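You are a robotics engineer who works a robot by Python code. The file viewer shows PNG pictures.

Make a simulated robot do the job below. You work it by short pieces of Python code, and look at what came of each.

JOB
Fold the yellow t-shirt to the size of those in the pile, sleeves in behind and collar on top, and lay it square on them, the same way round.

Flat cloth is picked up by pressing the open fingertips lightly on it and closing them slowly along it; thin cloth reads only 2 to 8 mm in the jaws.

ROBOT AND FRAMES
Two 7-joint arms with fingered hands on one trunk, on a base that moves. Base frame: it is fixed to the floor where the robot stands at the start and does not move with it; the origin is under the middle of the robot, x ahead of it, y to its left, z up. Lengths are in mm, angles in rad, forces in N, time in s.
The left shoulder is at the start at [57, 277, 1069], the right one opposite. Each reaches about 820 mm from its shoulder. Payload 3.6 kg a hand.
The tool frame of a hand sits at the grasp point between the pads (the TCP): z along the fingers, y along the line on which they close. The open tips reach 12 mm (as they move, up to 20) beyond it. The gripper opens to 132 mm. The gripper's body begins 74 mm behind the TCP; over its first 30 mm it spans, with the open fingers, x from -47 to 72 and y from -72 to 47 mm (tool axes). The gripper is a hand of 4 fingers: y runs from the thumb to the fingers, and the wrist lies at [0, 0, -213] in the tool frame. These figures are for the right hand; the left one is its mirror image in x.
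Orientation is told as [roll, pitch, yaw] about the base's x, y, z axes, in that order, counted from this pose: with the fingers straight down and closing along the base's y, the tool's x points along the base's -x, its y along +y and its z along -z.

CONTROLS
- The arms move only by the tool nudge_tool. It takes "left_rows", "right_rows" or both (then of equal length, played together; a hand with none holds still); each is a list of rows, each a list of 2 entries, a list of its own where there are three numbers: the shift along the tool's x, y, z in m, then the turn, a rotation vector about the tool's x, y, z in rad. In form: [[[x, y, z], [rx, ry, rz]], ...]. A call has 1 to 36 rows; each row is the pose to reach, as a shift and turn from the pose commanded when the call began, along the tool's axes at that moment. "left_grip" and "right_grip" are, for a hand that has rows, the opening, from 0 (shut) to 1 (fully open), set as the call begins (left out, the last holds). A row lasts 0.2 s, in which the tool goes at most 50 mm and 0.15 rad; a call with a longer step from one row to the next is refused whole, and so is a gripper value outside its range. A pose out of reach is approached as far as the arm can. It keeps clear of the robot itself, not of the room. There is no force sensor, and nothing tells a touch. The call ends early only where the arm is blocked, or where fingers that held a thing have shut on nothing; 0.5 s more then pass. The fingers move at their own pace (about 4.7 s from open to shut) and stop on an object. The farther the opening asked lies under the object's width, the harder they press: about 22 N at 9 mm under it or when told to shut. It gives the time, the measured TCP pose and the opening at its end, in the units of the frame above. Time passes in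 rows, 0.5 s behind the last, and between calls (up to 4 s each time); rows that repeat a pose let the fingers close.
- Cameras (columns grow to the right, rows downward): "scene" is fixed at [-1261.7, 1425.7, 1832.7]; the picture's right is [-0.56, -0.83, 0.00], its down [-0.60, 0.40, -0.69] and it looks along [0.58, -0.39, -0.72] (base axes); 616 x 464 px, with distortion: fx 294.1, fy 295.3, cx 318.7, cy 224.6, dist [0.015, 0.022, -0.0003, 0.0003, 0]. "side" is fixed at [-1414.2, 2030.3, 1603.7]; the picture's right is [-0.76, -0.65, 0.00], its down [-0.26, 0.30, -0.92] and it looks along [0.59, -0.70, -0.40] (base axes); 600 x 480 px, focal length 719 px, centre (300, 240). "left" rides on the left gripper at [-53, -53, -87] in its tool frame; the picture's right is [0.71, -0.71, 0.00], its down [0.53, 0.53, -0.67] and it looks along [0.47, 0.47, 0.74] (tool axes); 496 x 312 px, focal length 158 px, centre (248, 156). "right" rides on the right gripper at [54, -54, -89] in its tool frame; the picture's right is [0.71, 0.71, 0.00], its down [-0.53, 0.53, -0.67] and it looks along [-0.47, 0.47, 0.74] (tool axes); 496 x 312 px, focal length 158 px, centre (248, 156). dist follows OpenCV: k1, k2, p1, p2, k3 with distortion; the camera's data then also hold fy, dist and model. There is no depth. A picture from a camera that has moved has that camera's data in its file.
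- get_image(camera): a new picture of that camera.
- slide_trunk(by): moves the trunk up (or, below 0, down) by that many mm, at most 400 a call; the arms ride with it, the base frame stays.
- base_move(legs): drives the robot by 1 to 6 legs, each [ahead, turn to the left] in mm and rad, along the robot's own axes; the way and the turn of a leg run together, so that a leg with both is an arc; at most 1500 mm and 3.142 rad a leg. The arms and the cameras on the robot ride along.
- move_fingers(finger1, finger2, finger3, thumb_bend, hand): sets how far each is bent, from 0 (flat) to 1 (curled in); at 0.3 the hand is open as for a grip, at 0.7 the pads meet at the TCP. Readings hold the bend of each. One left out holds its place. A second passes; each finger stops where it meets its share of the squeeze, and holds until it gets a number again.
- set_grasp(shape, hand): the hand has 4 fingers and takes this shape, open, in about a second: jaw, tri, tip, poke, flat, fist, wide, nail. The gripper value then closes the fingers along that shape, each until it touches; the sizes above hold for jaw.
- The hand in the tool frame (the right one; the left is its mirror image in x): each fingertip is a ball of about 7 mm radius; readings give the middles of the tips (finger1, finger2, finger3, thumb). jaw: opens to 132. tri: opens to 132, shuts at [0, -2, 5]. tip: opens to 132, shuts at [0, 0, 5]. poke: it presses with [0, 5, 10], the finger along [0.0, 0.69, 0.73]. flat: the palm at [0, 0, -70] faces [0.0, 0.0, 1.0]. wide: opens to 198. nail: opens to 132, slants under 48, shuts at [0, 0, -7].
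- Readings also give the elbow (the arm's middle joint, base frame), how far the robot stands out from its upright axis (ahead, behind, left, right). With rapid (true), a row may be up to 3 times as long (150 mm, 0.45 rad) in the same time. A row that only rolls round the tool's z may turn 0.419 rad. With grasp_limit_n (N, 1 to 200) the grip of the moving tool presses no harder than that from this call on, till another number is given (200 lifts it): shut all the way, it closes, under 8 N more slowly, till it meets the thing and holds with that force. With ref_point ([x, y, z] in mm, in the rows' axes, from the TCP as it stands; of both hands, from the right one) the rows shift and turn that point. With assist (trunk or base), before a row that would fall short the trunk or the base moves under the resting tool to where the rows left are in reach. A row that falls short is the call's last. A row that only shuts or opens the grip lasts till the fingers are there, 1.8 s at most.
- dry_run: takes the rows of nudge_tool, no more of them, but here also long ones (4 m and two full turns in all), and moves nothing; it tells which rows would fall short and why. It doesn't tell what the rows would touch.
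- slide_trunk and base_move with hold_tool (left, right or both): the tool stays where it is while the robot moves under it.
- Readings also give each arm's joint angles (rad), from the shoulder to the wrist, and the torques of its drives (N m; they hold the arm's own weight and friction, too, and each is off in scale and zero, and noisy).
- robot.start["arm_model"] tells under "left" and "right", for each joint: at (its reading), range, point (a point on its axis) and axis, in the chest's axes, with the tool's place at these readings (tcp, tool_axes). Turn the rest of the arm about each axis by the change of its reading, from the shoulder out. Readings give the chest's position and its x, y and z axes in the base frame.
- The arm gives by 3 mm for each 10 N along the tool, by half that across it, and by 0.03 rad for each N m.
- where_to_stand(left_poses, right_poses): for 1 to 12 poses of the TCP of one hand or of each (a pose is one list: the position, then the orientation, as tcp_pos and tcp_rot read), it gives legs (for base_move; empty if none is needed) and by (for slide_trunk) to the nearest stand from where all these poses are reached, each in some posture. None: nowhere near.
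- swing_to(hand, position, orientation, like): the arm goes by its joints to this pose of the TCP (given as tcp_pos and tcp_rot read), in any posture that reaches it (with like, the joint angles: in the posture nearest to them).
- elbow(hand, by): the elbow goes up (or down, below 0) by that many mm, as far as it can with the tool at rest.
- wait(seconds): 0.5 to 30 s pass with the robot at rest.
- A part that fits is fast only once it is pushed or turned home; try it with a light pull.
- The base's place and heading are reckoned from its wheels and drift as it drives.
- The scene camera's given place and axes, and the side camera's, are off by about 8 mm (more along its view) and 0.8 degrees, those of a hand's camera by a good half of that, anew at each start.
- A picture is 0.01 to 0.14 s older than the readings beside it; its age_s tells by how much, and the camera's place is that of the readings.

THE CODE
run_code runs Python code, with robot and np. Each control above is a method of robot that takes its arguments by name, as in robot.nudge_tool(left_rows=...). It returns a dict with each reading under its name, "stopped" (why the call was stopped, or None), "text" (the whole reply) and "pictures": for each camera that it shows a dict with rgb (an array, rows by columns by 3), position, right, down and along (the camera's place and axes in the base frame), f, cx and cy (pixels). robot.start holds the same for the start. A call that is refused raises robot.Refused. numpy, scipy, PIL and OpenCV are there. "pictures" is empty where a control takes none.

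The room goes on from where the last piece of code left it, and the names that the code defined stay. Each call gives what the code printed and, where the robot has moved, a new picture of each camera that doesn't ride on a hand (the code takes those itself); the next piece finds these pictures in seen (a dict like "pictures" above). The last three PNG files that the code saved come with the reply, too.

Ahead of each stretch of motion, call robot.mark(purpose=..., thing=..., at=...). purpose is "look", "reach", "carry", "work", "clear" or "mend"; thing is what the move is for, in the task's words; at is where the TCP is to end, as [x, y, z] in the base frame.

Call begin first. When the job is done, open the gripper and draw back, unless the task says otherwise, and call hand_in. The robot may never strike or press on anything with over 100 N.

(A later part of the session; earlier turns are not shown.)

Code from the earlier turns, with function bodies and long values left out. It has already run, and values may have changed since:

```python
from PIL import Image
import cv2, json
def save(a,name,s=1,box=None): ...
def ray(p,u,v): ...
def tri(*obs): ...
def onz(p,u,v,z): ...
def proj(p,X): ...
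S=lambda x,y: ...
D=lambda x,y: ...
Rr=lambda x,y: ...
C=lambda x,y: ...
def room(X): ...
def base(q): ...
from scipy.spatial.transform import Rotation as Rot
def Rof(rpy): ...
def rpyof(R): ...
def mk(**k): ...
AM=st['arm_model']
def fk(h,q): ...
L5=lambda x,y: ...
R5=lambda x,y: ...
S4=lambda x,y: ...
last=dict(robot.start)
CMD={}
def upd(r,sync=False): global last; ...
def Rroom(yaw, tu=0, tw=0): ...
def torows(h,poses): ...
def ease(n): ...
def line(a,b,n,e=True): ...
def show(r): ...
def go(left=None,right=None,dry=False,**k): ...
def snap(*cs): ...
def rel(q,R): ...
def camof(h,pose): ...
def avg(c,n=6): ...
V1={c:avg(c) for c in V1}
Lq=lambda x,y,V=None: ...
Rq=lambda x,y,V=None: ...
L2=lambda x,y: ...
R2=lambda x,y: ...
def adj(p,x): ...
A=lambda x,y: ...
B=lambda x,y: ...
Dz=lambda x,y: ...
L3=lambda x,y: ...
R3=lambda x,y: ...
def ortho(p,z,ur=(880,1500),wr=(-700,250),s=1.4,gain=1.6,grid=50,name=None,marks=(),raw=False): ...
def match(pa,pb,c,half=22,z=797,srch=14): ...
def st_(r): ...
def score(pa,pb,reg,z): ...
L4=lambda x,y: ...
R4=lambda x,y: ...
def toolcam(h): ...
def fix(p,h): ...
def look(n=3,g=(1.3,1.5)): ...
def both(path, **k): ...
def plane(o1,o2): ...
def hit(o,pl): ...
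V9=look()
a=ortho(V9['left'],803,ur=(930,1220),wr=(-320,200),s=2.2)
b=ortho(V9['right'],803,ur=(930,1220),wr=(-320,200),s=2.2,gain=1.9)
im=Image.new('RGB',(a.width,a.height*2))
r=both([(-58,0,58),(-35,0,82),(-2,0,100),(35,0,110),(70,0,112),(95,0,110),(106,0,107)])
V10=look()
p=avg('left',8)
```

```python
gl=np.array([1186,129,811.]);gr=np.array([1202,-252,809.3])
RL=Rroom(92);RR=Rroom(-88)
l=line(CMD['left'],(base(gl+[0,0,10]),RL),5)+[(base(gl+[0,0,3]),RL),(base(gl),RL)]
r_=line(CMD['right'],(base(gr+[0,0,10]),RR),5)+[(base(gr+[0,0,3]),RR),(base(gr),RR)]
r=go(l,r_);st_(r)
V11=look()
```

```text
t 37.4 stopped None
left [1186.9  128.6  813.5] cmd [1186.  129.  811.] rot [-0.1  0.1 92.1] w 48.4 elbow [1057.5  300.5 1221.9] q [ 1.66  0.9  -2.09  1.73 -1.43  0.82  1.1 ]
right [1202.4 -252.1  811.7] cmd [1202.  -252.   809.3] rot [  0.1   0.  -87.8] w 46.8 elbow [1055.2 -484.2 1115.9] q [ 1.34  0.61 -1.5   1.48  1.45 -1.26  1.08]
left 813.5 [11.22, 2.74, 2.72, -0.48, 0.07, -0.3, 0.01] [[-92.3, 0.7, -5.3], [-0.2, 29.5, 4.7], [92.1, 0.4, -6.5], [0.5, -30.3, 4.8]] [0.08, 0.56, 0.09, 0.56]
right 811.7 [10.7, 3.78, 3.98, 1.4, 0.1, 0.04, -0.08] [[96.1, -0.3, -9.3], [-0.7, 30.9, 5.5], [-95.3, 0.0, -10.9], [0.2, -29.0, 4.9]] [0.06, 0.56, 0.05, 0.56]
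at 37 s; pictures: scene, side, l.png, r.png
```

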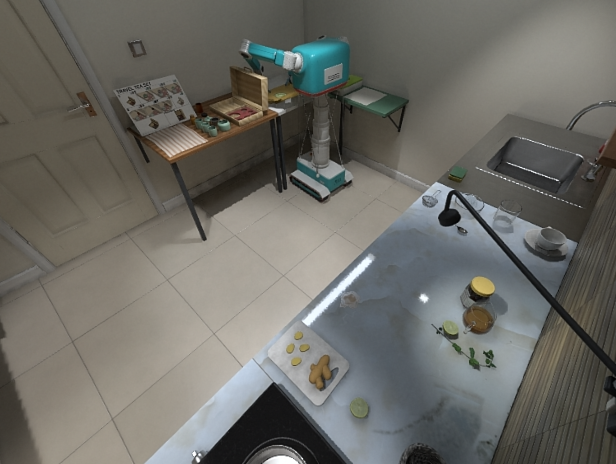

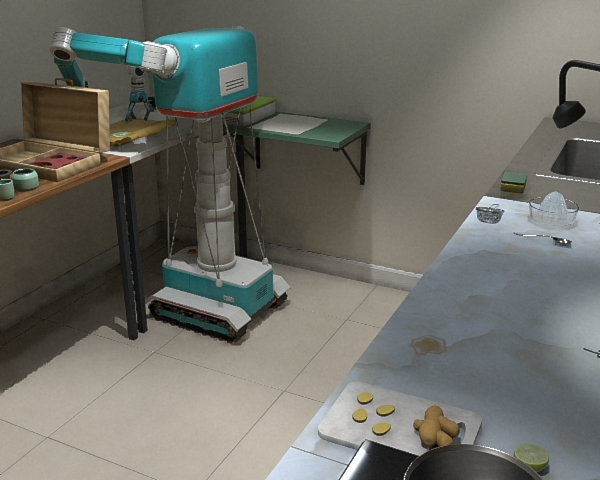

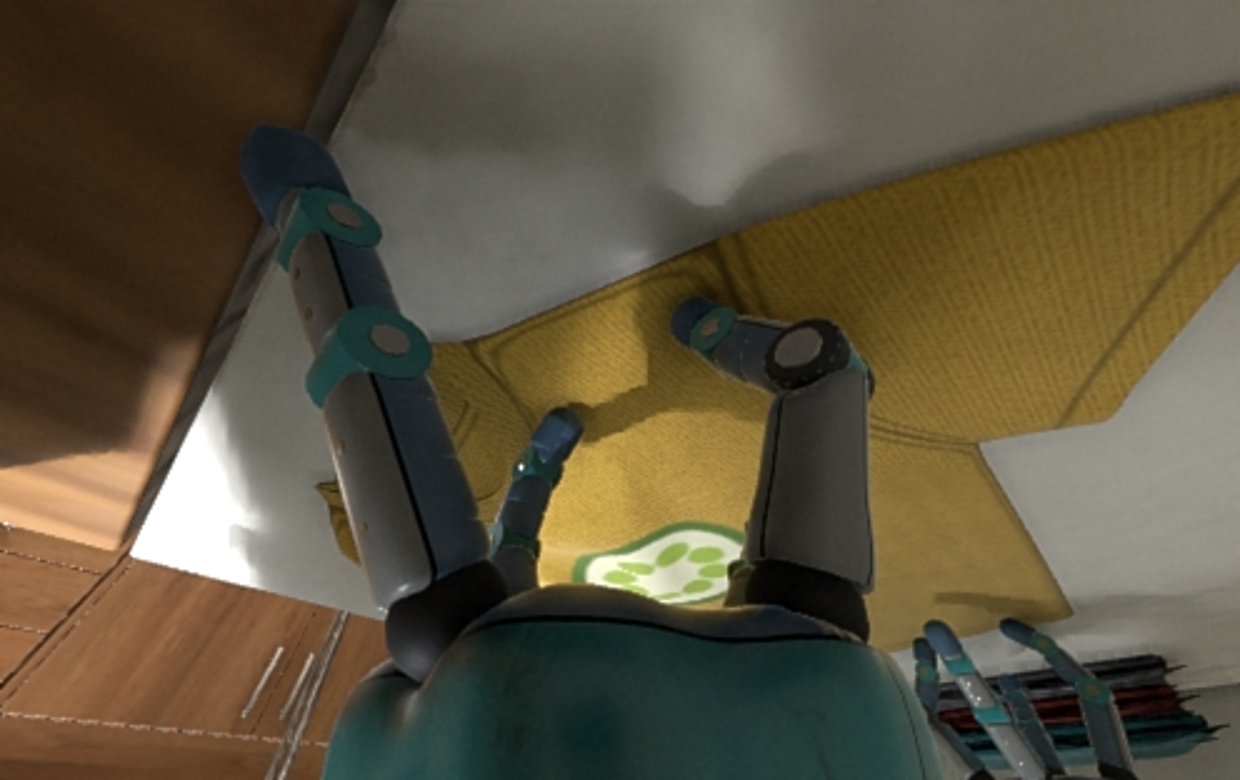

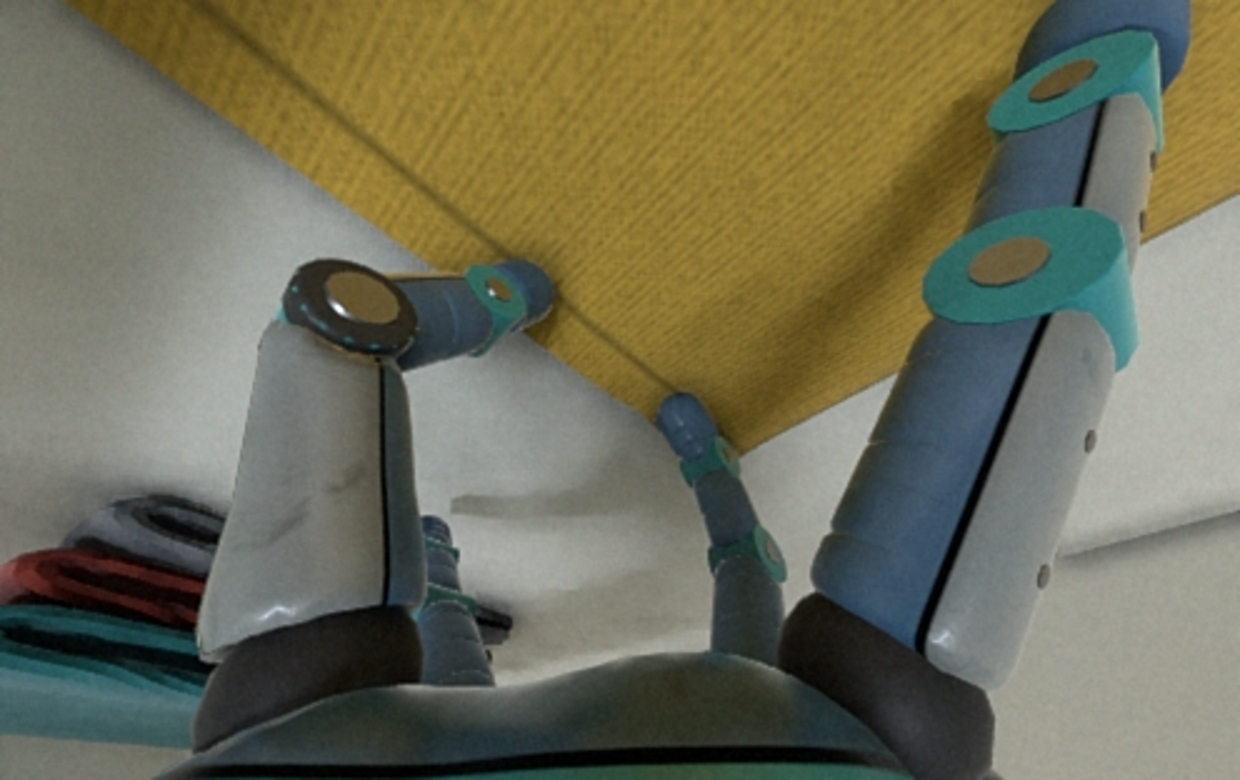

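```python
r=both([(-22*min(1,(i+1)/8),0,0.3) for i in range(10)],left_grip=0,right_grip=0);st_(r)
gl=gl+[-22,0,0];gr=gr+[-22,0,0]
V12=look()
```

```text
t 39.9 stopped None
left [1165.7  128.4  812.8] cmd [1164.   129.   811.3] rot [ 0.   0.2 92. ] w 9.4 elbow [1055.4  304.1 1230.8] q [ 1.69  0.92 -2.14  1.82 -1.48  0.78  1.18]
right [1180.7 -251.7  812.1] cmd [1180.  -252.   809.6] rot [  0.    0.  -87.8] w 1.2 elbow [1051.3 -494.6 1117.8] q [ 1.33  0.64 -1.51  1.58  1.42 -1.26  1.15]
left 812.8 [11.35, 3.44, 2.4, -0.29, 0.17, 0.19, -0.03] [[-76.2, -0.6, 4.5], [0.5, 5.3, 1.1], [79.1, 0.0, 2.7], [-0.4, -7.9, 3.8]] [0.25, 0.73, 0.23, 0.68]
right 812.1 [10.07, 3.65, 4.11, 0.93, -0.14, -0.05, -0.02] [[91.7, 0.1, -5.7], [-0.5, 9.5, 5.2], [-91.8, 0.7, -4.8], [-0.2, -4.2, 5.2]] [0.1, 0.68, 0.1, 0.7]
at 40 s; pictures: scene, side, l.png, r.png
```

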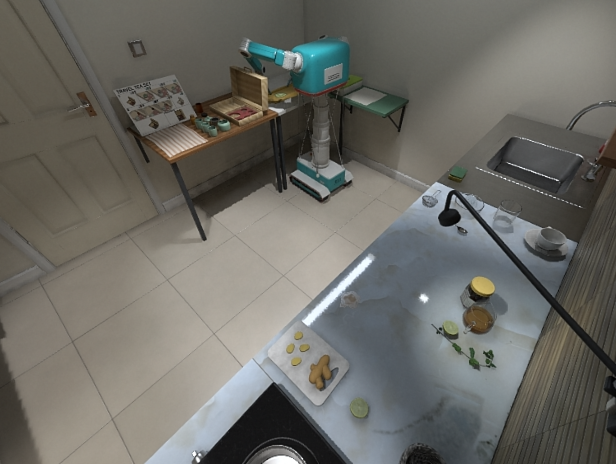

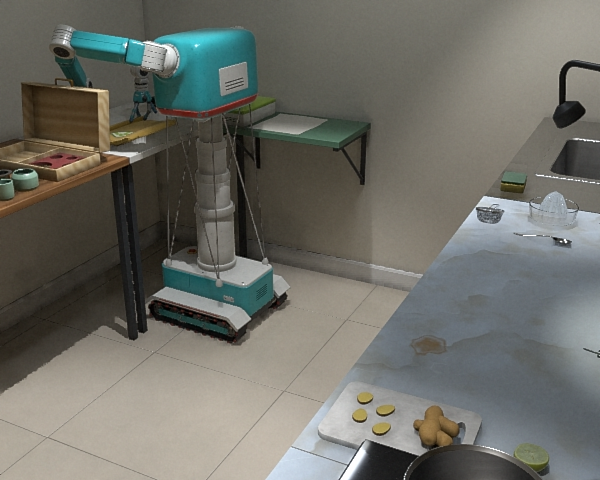

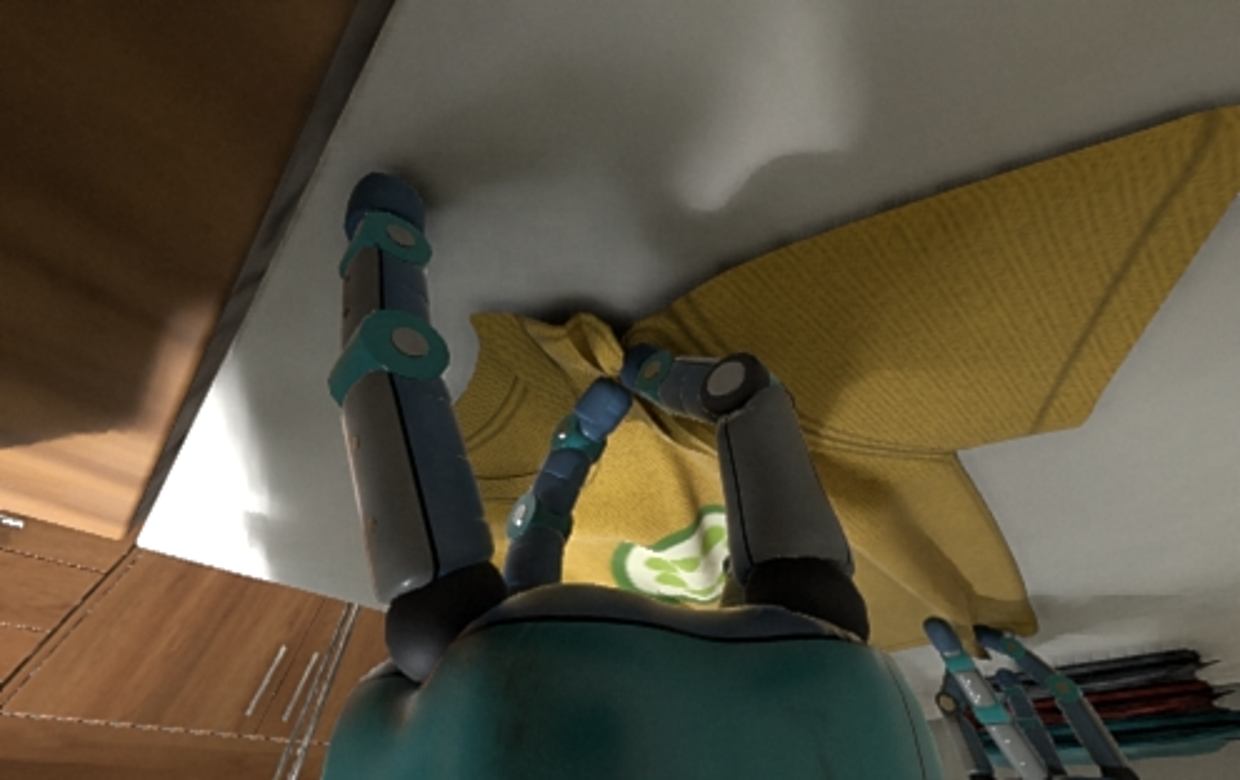

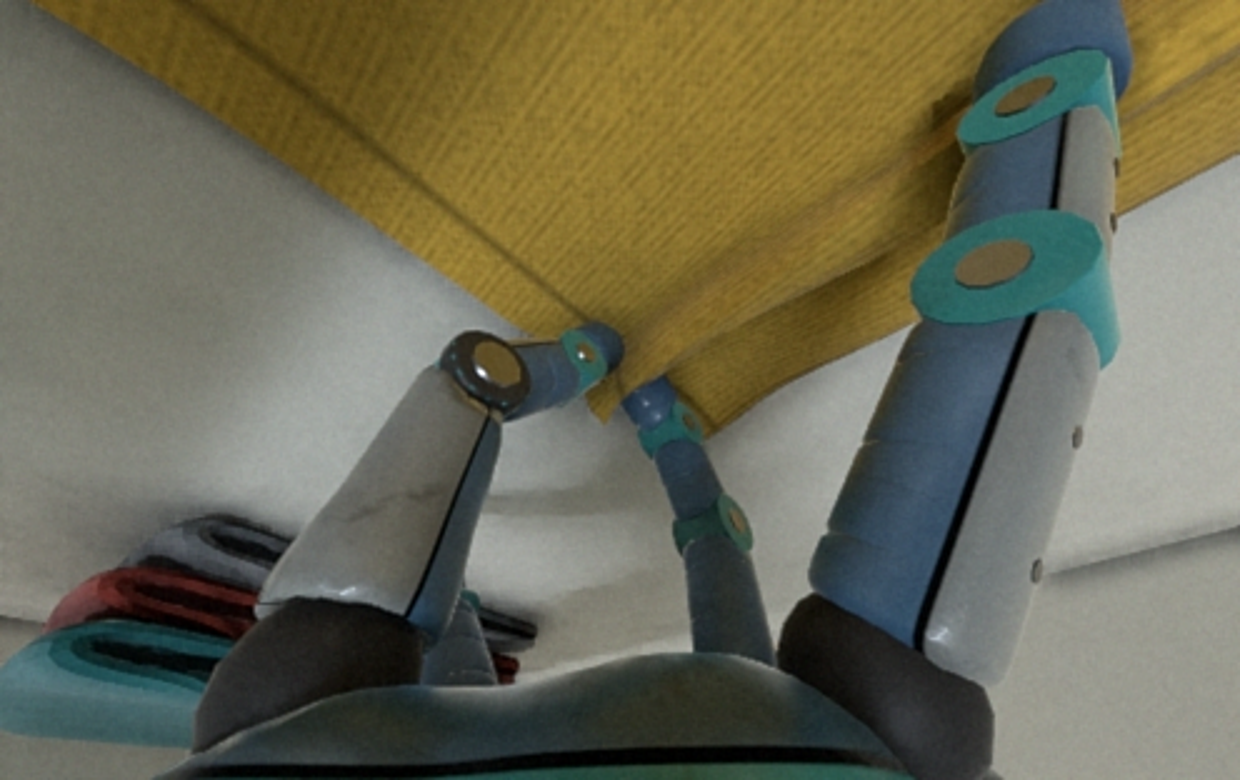

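```python
robot.mark(purpose='work',thing='yellow t-shirt: fold far side and sleeve under',at=list(base(gl+[-155,0,165])))
path=[(-1,0,6),(-6,0,16),(-16,0,30),(-30,0,47),(-47,0,66),(-65,0,85),(-84,0,104),(-103,0,122),(-121,0,139),(-137,0,153),(-149,0,162),(-155,0,165)]
r=both(path);st_(r)
V13=look()
a=Image.fromarray(np.clip(avg('side',6)['rgb']*1.5,0,255).astype(np.uint8)).crop((90,70,190,160)).resize((700,630),Image.BICUBIC)
b=Image.fromarray(np.clip(avg('scene',6)['rgb']*1.5,0,255).astype(np.uint8)).crop((250,55,310,115)).resize((630,630),Image.BICUBIC)
im=Image.new('RGB',(1330,630));im.paste(a,(0,0));im.paste(b,(700,0));im.save('s.png')
```

```text
t 42.2 stopped stopped in row 1 (left hand): the arm was blocked; the commanded pose is now the measured one
left [1174.3  124.2  821.9] cmd [1174.3  124.2  821.9] rot [-1.5  0.6 91.8] w 9.4 elbow [1038.   342.3 1179.1] q [ 1.43  1.01 -1.74  1.83 -1.66  1.04  1.19]
right [1180.8 -250.9  812.2] cmd [1180.8 -250.9  812.2] rot [  0.    0.2 -87.8] w 1.6 elbow [1051.5 -494.7 1116.9] q [ 1.33  0.64 -1.5   1.58  1.42 -1.26  1.15]
clock: 42.2
left_tcp_pos: [1109.1, 405.3, 821.9]
left_tcp_rot: [-0.026, 0.011, 1.847]
left_grip_width: 9.4
left_shape: tip
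left_bend: [0.25, 0.73, 0.24, 0.68]
left_fingertips: [[-76.2, -0.6, 4.5], [0.5, 5.3, 1.1], [79.1, 0.0, 2.7], [-0.4, -7.9, 3.8]]
left_joint angles: [1.428, 1.009, -1.744, 1.827, -1.658, 1.04, 1.189]
left_joint torques: [12.85, 4.95, 4.71, -0.3, -0.08, -0.04, 0.01]
left_elbow: [924.0, 583.9, 1179.1]
right_tcp_pos: [1206.4, 43.0, 812.2]
right_tcp_rot: [0.0, 0.003, -1.288]
right_grip_width: 1.6
right_shape: tip
right_bend: [0.27, 0.69, 0.27, 0.7]
right_fingertips: [[75.8, 0.2, 4.3], [0.1, 9.0, 4.3], [-75.6, 0.4, 4.6], [0.1, -4.4, 5.1]]
right_joint angles: [1.33, 0.642, -1.501, 1.578, 1.422, -1.264, 1.148]
right_joint torques: [11.99, 4.04, 5.49, 1.44, -0.07, 0.01, -0.04]
right_elbow: [1140.1, -224.9, 1116.9]
left joints allow a turn about the tool's z of: [4.189, -1.745]
right joints allow a turn about the tool's z of: [1.92, -4.014]
trunk travel left (down, up): [-432.0, 244.0]
robot x, y, heading: [729.0, 68.8, 0.213]
stands out: [510.0, 260.0, 540.0, 440.0]
chest position: [735.6, 70.0, 1154.4]
chest axes: [[0.9775, 0.209, -0.0269], [-0.2091, 0.9779, -0.0001], [0.0263, 0.0057, 0.9996]]
stopped in row 1 (left hand): the arm was blocked; the commanded pose is now the measured one
left 821.9 [12.85, 4.95, 4.71, -0.3, -0.08, -0.04, 0.01] [[-76.2, -0.6, 4.5], [0.5, 5.3, 1.1], [79.1, 0.0, 2.7], [-0.4, -7.9, 3.8]] [0.25, 0.73, 0.24, 0.68]
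right 812.2 [11.99, 4.04, 5.49, 1.44, -0.07, 0.01, -0.04] [[75.8, 0.2, 4.3], [0.1, 9.0, 4.3], [-75.6, 0.4, 4.6], [0.1, -4.4, 5.1]] [0.27, 0.69, 0.27, 0.7]
at 42 s; pictures: scene, side, l.png, r.png, s.png
```

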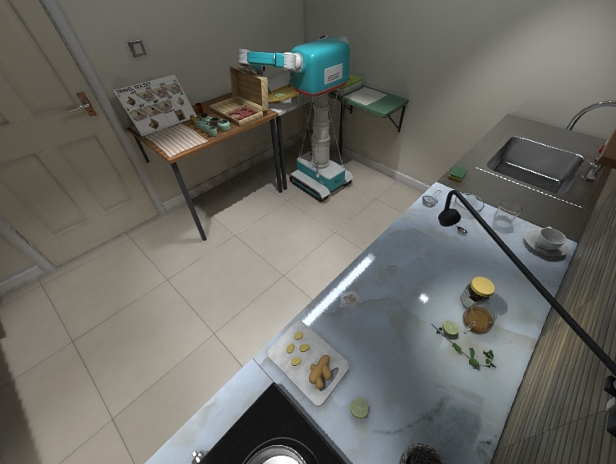

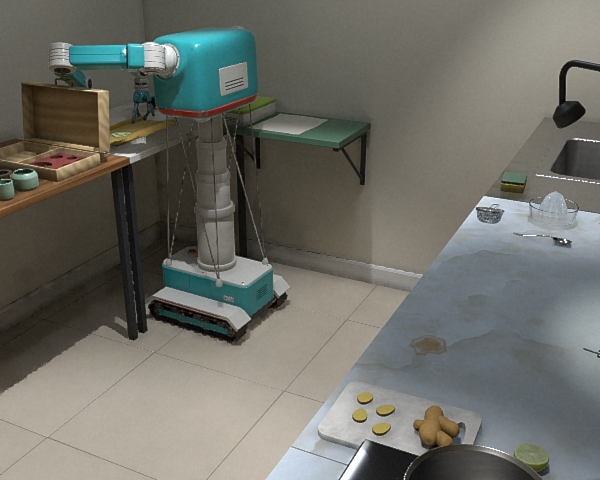

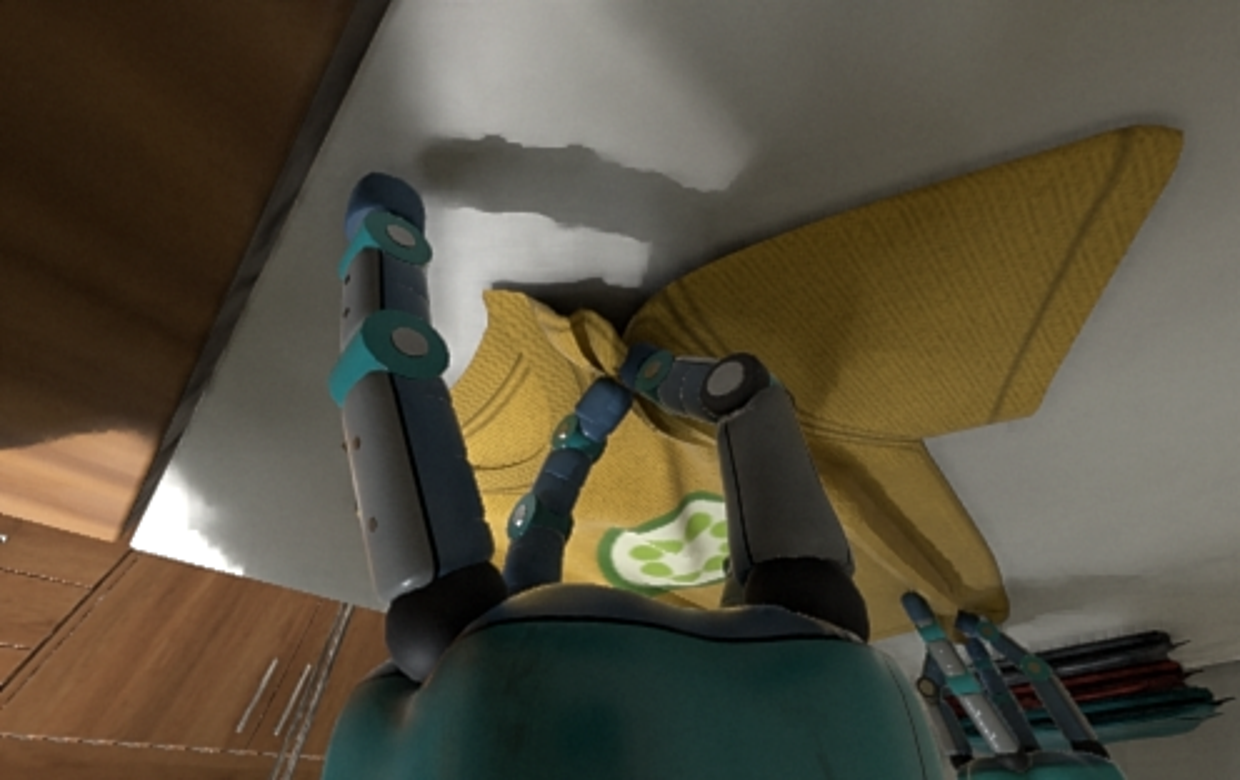

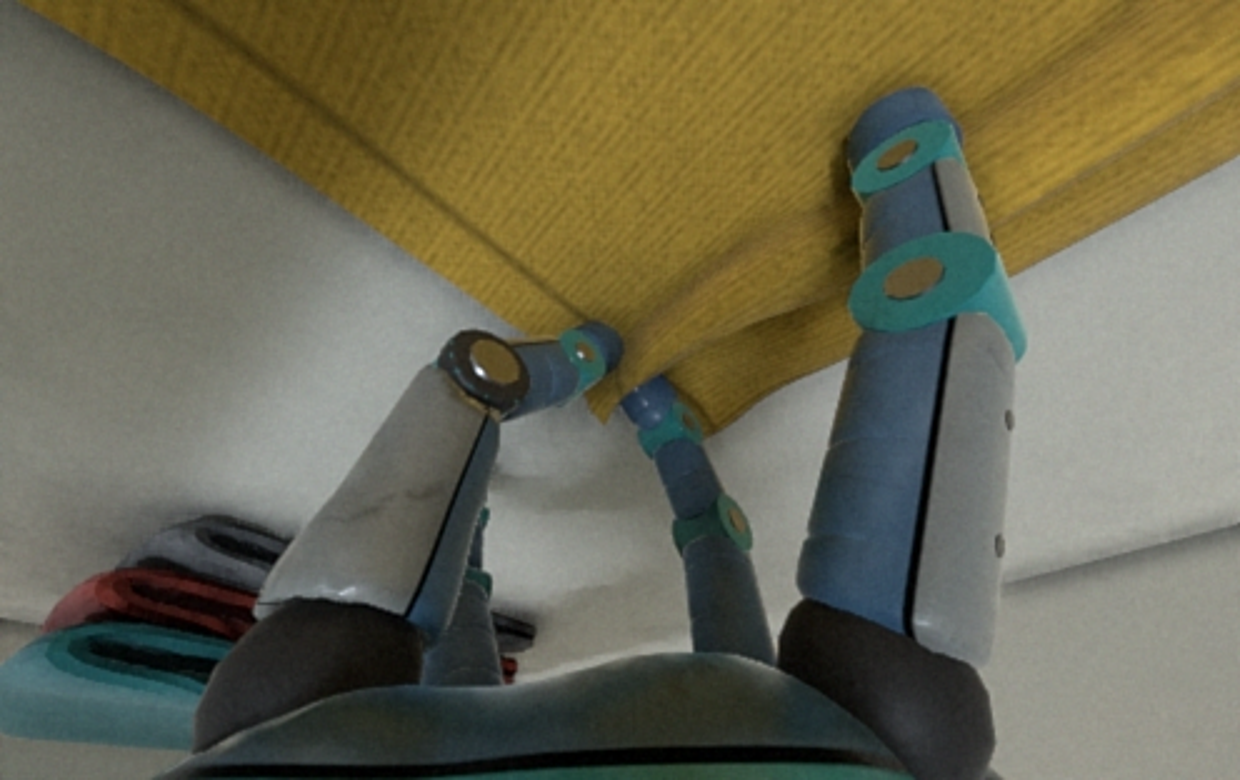

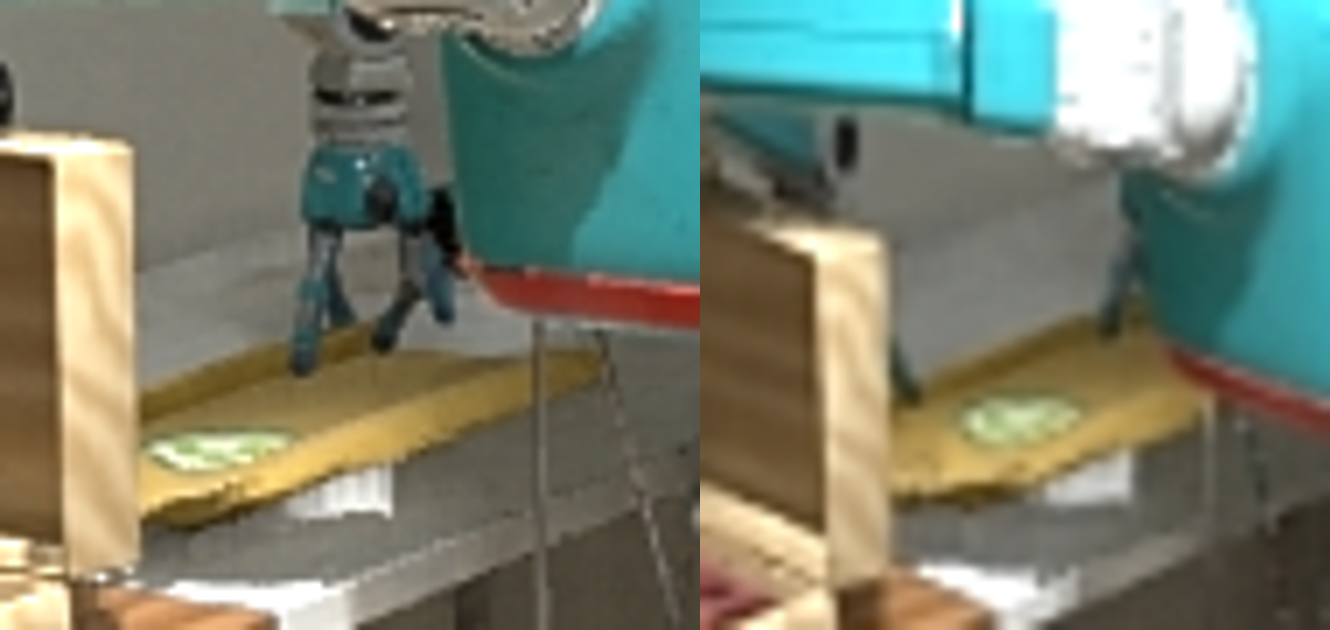

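```python
robot.mark(purpose='mend',thing='left elbow clear of the tea box lid',at=list(CMD['left'][0]))
r=robot.elbow(hand='left',by=75);upd(r,True);show(r);st_(r)
s1=avg('side',8);c1=avg('scene',8)
box=(0,70,140,200)
im=Image.new('RGB',(1400,1300))
im.paste(Image.fromarray(V1['side']['rgb']).crop(box).resize((700,650),Image.BICUBIC),(0,0));im.paste(Image.fromarray(s1['rgb']).crop(box).resize((700,650),Image.BICUBIC),(700,0))
box=(185,55,285,148)
im.paste(Image.fromarray(V1['scene']['rgb']).crop(box).resize((700,650),Image.BICUBIC),(0,650));im.paste(Image.fromarray(c1['rgb']).crop(box).resize((700,650),Image.BICUBIC),(700,650));im.save('s.png')
for nm,a,b,bx in (('lid',V1['side'],s1,(15,84,100,140)),('base',V1['side'],s1,(0,140,100,185))):
    g=lambda p:cv2.cvtColor(p['rgb'],cv2.COLOR_RGB2GRAY)[bx[1]:bx[3],bx[0]:bx[2]].astype(np.float32)
    print(nm,cv2.phaseCorrelate(g(a),g(b)))
```

```text
t 43.6 stopped None
left [1174.6  124.2  822.2] cmd [1174.6  124.2  822.2] rot [-1.4  0.5 91.8] w 9.4 elbow [1059.6  280.3 1256. ] q [ 1.8   0.86 -2.27  1.82 -1.4   0.67  1.17]
right [1181.  -249.8  812.5] cmd [1181.  -249.8  812.5] rot [  0.    0.3 -87.7] w 1.6 elbow [1051.8 -493.9 1118. ] q [ 1.34  0.64 -1.51  1.58  1.43 -1.26  1.15]
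left 822.2 [12.93, 3.84, 3.54, -1.4, -0.08, 0.08, -0.06] [[-76.2, -0.6, 4.5], [0.5, 5.3, 1.1], [79.1, 0.0, 2.7], [-0.4, -7.9, 3.8]] [0.25, 0.73, 0.24, 0.68]
right 812.5 [12.41, 4.67, 5.71, 1.31, -0.07, -0.03, -0.04] [[75.2, 0.1, 3.6], [0.1, 9.0, 4.3], [-75.6, 0.4, 4.6], [0.1, -4.4, 5.1]] [0.27, 0.69, 0.27, 0.7]
lid ((0.12312731076709582, 0.021788296843094912), 0.9062529710487083)
base ((-0.006796939531362511, 0.45541554859675415), 0.9881101995044285)
at 44 s; pictures: scene, side, s.png
```

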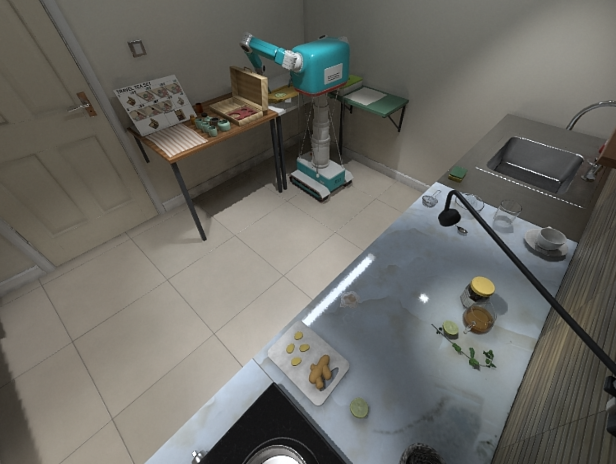

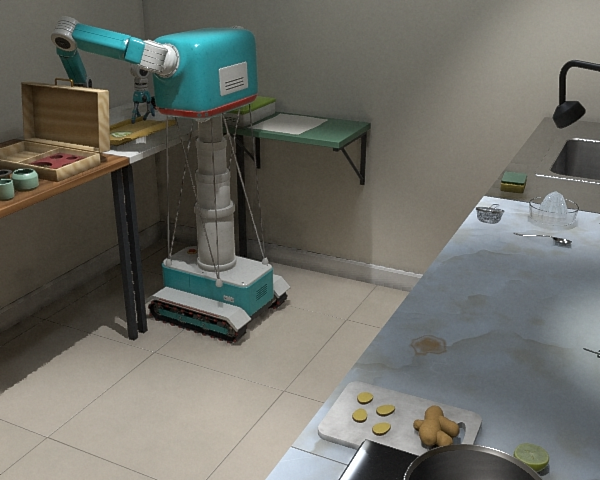

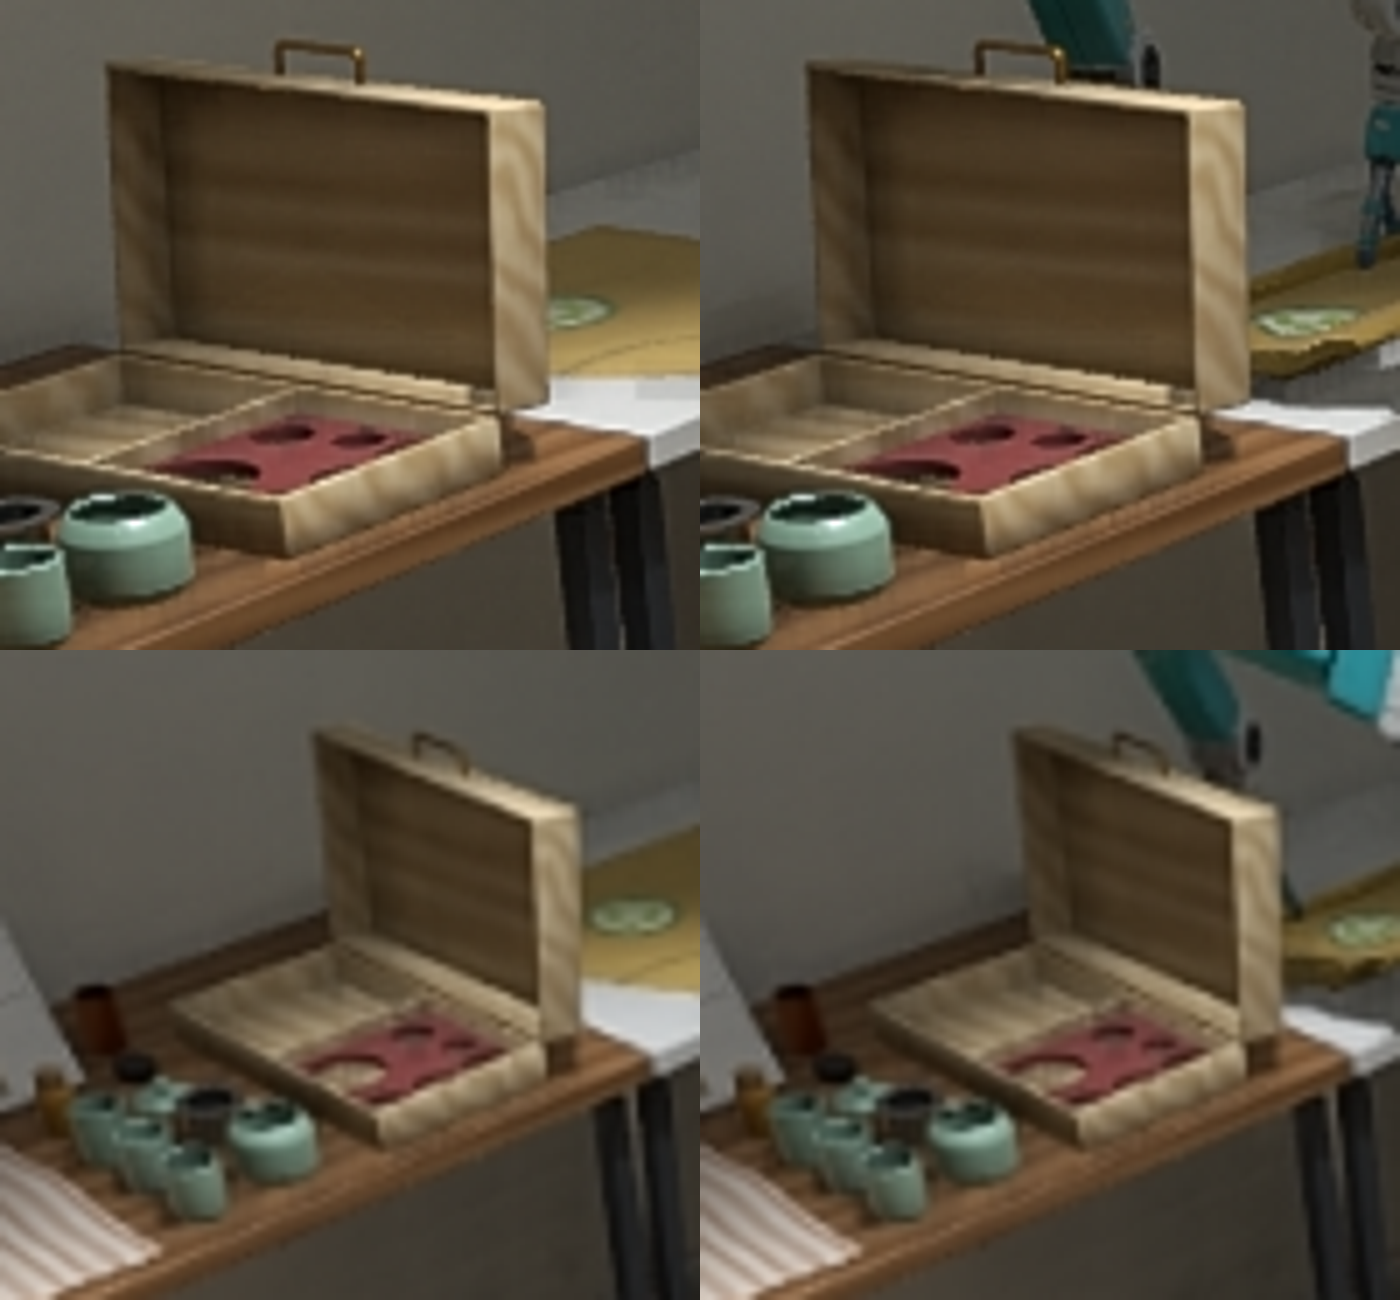

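```python
def chest(r=None):
    r=r or last;return np.array(r['chest position'],float),np.array(r['chest axes'],float).T
def ik(h,q,pose,ch):
    c,Rc=ch;pt=Rc.T@(pose[0]-c);Rt=Rc.T@pose[1];q=np.array(q,float)
    for _ in range(40):
        p,R,pts,ax=fk(h,q);e=np.r_[(pt-p)/300,Rot.from_matrix(Rt@R.T).as_rotvec()]
        if np.linalg.norm(e)<1e-4:break
        J=np.vstack([np.cross(ax,p-pts).T/300,ax.T]);dq=J.T@np.linalg.solve(J@J.T+1e-4*np.eye(6),e)
        q+=dq*min(1,0.2/np.abs(dq).max())
    return q,np.linalg.norm(e)
def boxdist(X,lo,hi): return np.linalg.norm(np.maximum(0,np.maximum(np.array(lo)-X,X-np.array(hi))),axis=-1)
def sim(h,poses,q=None,ch=None,every=3):
    q=np.array(last[h+'_joint angles']) if q is None else q;ch=ch or chest();rg=np.array(AM[h]['range'])
    for i,ps in enumerate(poses):
        q,e=ik(h,q,ps,ch);pts=room(fk(h,q)[2]@ch[1].T+ch[0]);m=np.minimum(q-rg[:,0],rg[:,1]-q)
        seg=np.vstack([np.linspace(pts[3],pts[5],12),np.linspace(pts[5],room(ps[0]-74*ps[1][:,2]),6)])
        lid=boxdist(seg,[915,245,790],[1300,340,1080]).min()
        if i%every==every-1 or i==len(poses)-1 or e>1e-3:print(h,i,'q',q.round(2),'minmargin %.2f j%d'%(m.min(),m.argmin()+1),'err %.3f'%e,'elbow',pts[3].round(),'wrist',pts[5].round(),'lid %.0f'%lid)
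    return q
def mk2(path):
    return [(base(gl+np.array(d[:3])),Rroom(92,-d[3])) for d in path],[(base(gr+np.array(d[:3])),Rroom(-88,-d[3])) for d in path]
up=[(-2,0,10,1),(-7,0,19,3),(-16,0,31,6),(-30,0,47,9),(-47,0,66,13),(-65,0,85,17),(-84,0,104,21),(-103,0,122,24),(-121,0,139,27),(-137,0,153,29),(-148,0,162,30),(-153,0,165,30)]
l,r_=mk2(up);l[0]=(l[0][0]+base([7,-3,5]),l[0][1]);l[1]=(l[1][0]+base([3,-1,2]),l[1][1])
ql=sim('left',l);qr=sim('right',r_)
go(l,r_,dry=True)
down=[(-146,0,164,30),(-134,0,158,30),(-118,0,144,29),(-102,0,125,28),(-86,0,102,27),(-70,0,78,26),(-57,0,56,25),(-48,0,44,24),(-36,0,36,23),(-22,0,27,22),(-8,0,17,21),(3,0,11,20),(6,0,10,20)]
l2,r2=mk2(down);sim('left',l2,ql);sim('right',r2,qr);
```

```text
left 2 q [ 1.81  0.91 -2.23  1.83 -1.23  0.8   1.03] minmargin 0.34 j3 err 0.000 elbow [1053.  293. 1262.] wrist [1170.  129. 1054.] lid 75
left 5 q [ 1.88  1.   -2.17  1.92 -1.02  1.01  0.93] minmargin 0.39 j3 err 0.000 elbow [1034.  310. 1286.] wrist [1161.  129. 1100.] lid 97
left 8 q [ 1.97  1.09 -2.14  2.04 -0.86  1.18  0.92] minmargin 0.42 j3 err 0.000 elbow [1013.  327. 1309.] wrist [1140.  129. 1140.] lid 116
left 11 q [ 2.02  1.15 -2.14  2.13 -0.81  1.22  0.96] minmargin 0.38 j4 err 0.000 elbow [ 998.  337. 1322.] wrist [1118.  129. 1160.] lid 116
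right 2 q [ 1.36  0.66 -1.47  1.59  1.56 -1.35  1.12] minmargin 0.66 j6 err 0.000 elbow [1052. -496. 1130.] wrist [1186. -252. 1052.] lid 497
right 5 q [ 1.41  0.71 -1.41  1.68  1.78 -1.5   1.14] minmargin 0.51 j6 err 0.000 elbow [1051. -507. 1152.] wrist [1177. -252. 1098.] lid 497
right 8 q [ 1.45  0.77 -1.35  1.8   2.   -1.6   1.23] minmargin 0.40 j6 err 0.000 elbow [1046. -518. 1170.] wrist [1156. -252. 1138.] lid 497
right 11 q [ 1.47  0.8  -1.31  1.9   2.09 -1.61  1.31] minmargin 0.39 j6 err 0.000 elbow [1043. -526. 1180.] wrist [1133. -252. 1159.] lid 497
every row is in reach
left fingertips at the last pose, as now bent (base frame): [[926.0, 444.0, 973.0], [944.0, 369.0, 977.0], [969.0, 294.0, 972.0], [953.0, 372.0, 968.0]]
right fingertips at the last pose, as now bent (base frame): [[1035.0, 76.0, 971.0], [1063.0, 6.0, 965.0], [1076.0, -69.0, 969.0], [1051.0, 2.0, 972.0]]
left 2 q [ 1.96  1.08 -2.13  2.   -0.82  1.22  0.89] minmargin 0.43 j3 err 0.000 elbow [1015.  325. 1307.] wrist [1149.  129. 1141.] lid 116
left 5 q [ 1.81  0.95 -2.14  1.79 -0.89  1.14  0.81] minmargin 0.43 j3 err 0.000 elbow [1047.  302. 1265.] wrist [1187.  129. 1080.] lid 86
left 8 q [ 1.71  0.86 -2.14  1.64 -0.92  1.09  0.76] minmargin 0.43 j3 err 0.000 elbow [1062.  286. 1235.] wrist [1211.  129. 1043.] lid 67
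left 11 q [ 1.64  0.79 -2.12  1.46 -0.93  1.08  0.69] minmargin 0.45 j3 err 0.000 elbow [1072.  271. 1210.] wrist [1240.  129. 1022.] lid 58
left 12 q [ 1.64  0.78 -2.12  1.44 -0.93  1.09  0.69] minmargin 0.45 j3 err 0.000 elbow [1073.  270. 1208.] wrist [1243.  129. 1021.] lid 58
right 2 q [ 1.45  0.76 -1.34  1.76  2.03 -1.63  1.21] minmargin 0.37 j6 err 0.000 elbow [1048. -515. 1169.] wrist [1165. -252. 1140.] lid 497
right 5 q [ 1.38  0.66 -1.4   1.54  1.89 -1.59  1.05] minmargin 0.42 j6 err 0.000 elbow [1054. -493. 1137.] wrist [1203. -252. 1079.] lid 497
right 8 q [ 1.34  0.58 -1.44  1.36  1.81 -1.54  0.94] minmargin 0.47 j6 err 0.000 elbow [1057. -474. 1117.] wrist [1227. -252. 1041.] lid 497
right 11 q [ 1.34  0.49 -1.45  1.15  1.76 -1.51  0.81] minmargin 0.50 j6 err 0.000 elbow [1061. -449. 1104.] wrist [1256. -252. 1020.] lid 497
right 12 q [ 1.34  0.48 -1.45  1.13  1.76 -1.51  0.8 ] minmargin 0.50 j6 err 0.000 elbow [1062. -446. 1104.] wrist [1259. -252. 1020.] lid 497
at 44 s; pictures: scene, side
```

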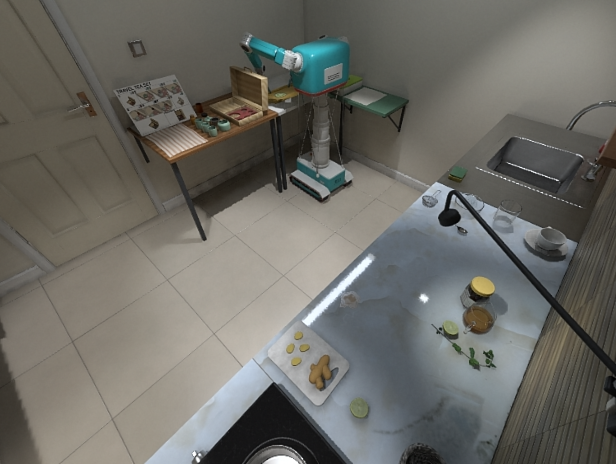

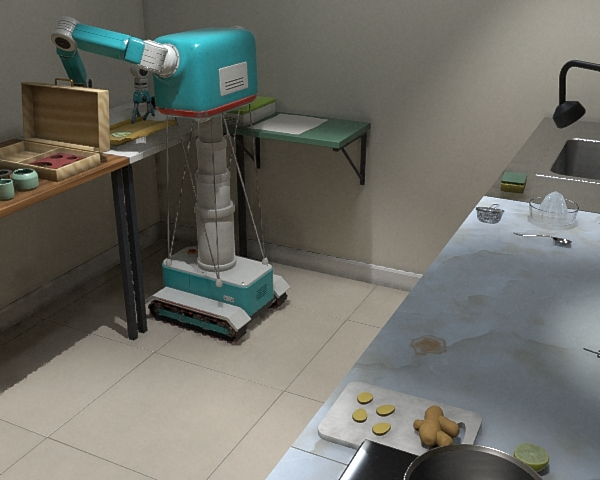

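```python
robot.mark(purpose='work',thing='yellow t-shirt: fold far side and sleeve under',at=list(l[-1][0]))
r=go(l[:6],r_[:6])
if not r['stopped'] and r['left_elbow'][2]>1260:
    r=go(l[6:],r_[6:])
st_(r)
V13=look()
def fixedviews(b1=(90,60,190,160),b2=(250,50,315,115)):
    a=Image.fromarray(np.clip(avg('side',6)['rgb']*1.5,0,255).astype(np.uint8)).crop(b1).resize((700,700),Image.BICUBIC)
    b=Image.fromarray(np.clip(avg('scene',6)['rgb']*1.5,0,255).astype(np.uint8)).crop(b2).resize((700,700),Image.BICUBIC)
    im=Image.new('RGB',(1400,700));im.paste(a,(0,0));im.paste(b,(700,0));im.save('s.png')
fixedviews()
```

```text
t 45.3 stopped None
left [1099.1  128.5  896. ] cmd [1099.  129.  896.] rot [17.  -0.7 92.1] w 9.4 elbow [1033.   317.9 1279.1] q [ 1.85  1.02 -2.12  1.93 -1.06  1.04  0.97]
right [1115.3 -252.7  894. ] cmd [1115.  -252.   894.3] rot [-16.9   0.6 -88.1] w 1.2 elbow [1050.2 -508.  1149.9] q [ 1.4   0.72 -1.4   1.69  1.78 -1.51  1.15]
t 46.9 stopped None
left [1010.5  129.7  975.1] cmd [1011.  129.  976.] rot [29.9 -0.8 91.7] w 9.4 elbow [ 996.4  344.4 1315. ] q [ 1.99  1.17 -2.08  2.14 -0.83  1.24  0.98]
right [1026.5 -252.1  974. ] cmd [1027.  -252.   974.3] rot [-30.2   1.  -88.4] w 1.2 elbow [1042.5 -526.7 1177. ] q [ 1.45  0.8  -1.29  1.9   2.08 -1.63  1.32]
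left 975.1 [10.33, 1.29, 3.9, -1.72, 0.19, 0.24, -0.05] [[-76.2, -0.6, 4.5], [0.5, 5.3, 1.1], [79.1, 0.0, 2.7], [-0.4, -7.9, 3.8]] [0.25, 0.72, 0.24, 0.68]
right 974.0 [11.14, 4.59, 6.21, 0.54, 0.2, -0.15, -0.06] [[75.2, 0.1, 3.6], [0.1, 9.0, 4.3], [-75.6, 0.4, 4.6], [0.1, -4.4, 5.1]] [0.27, 0.69, 0.27, 0.7]
at 48 s; pictures: scene, side, l.png, r.png, s.png
```

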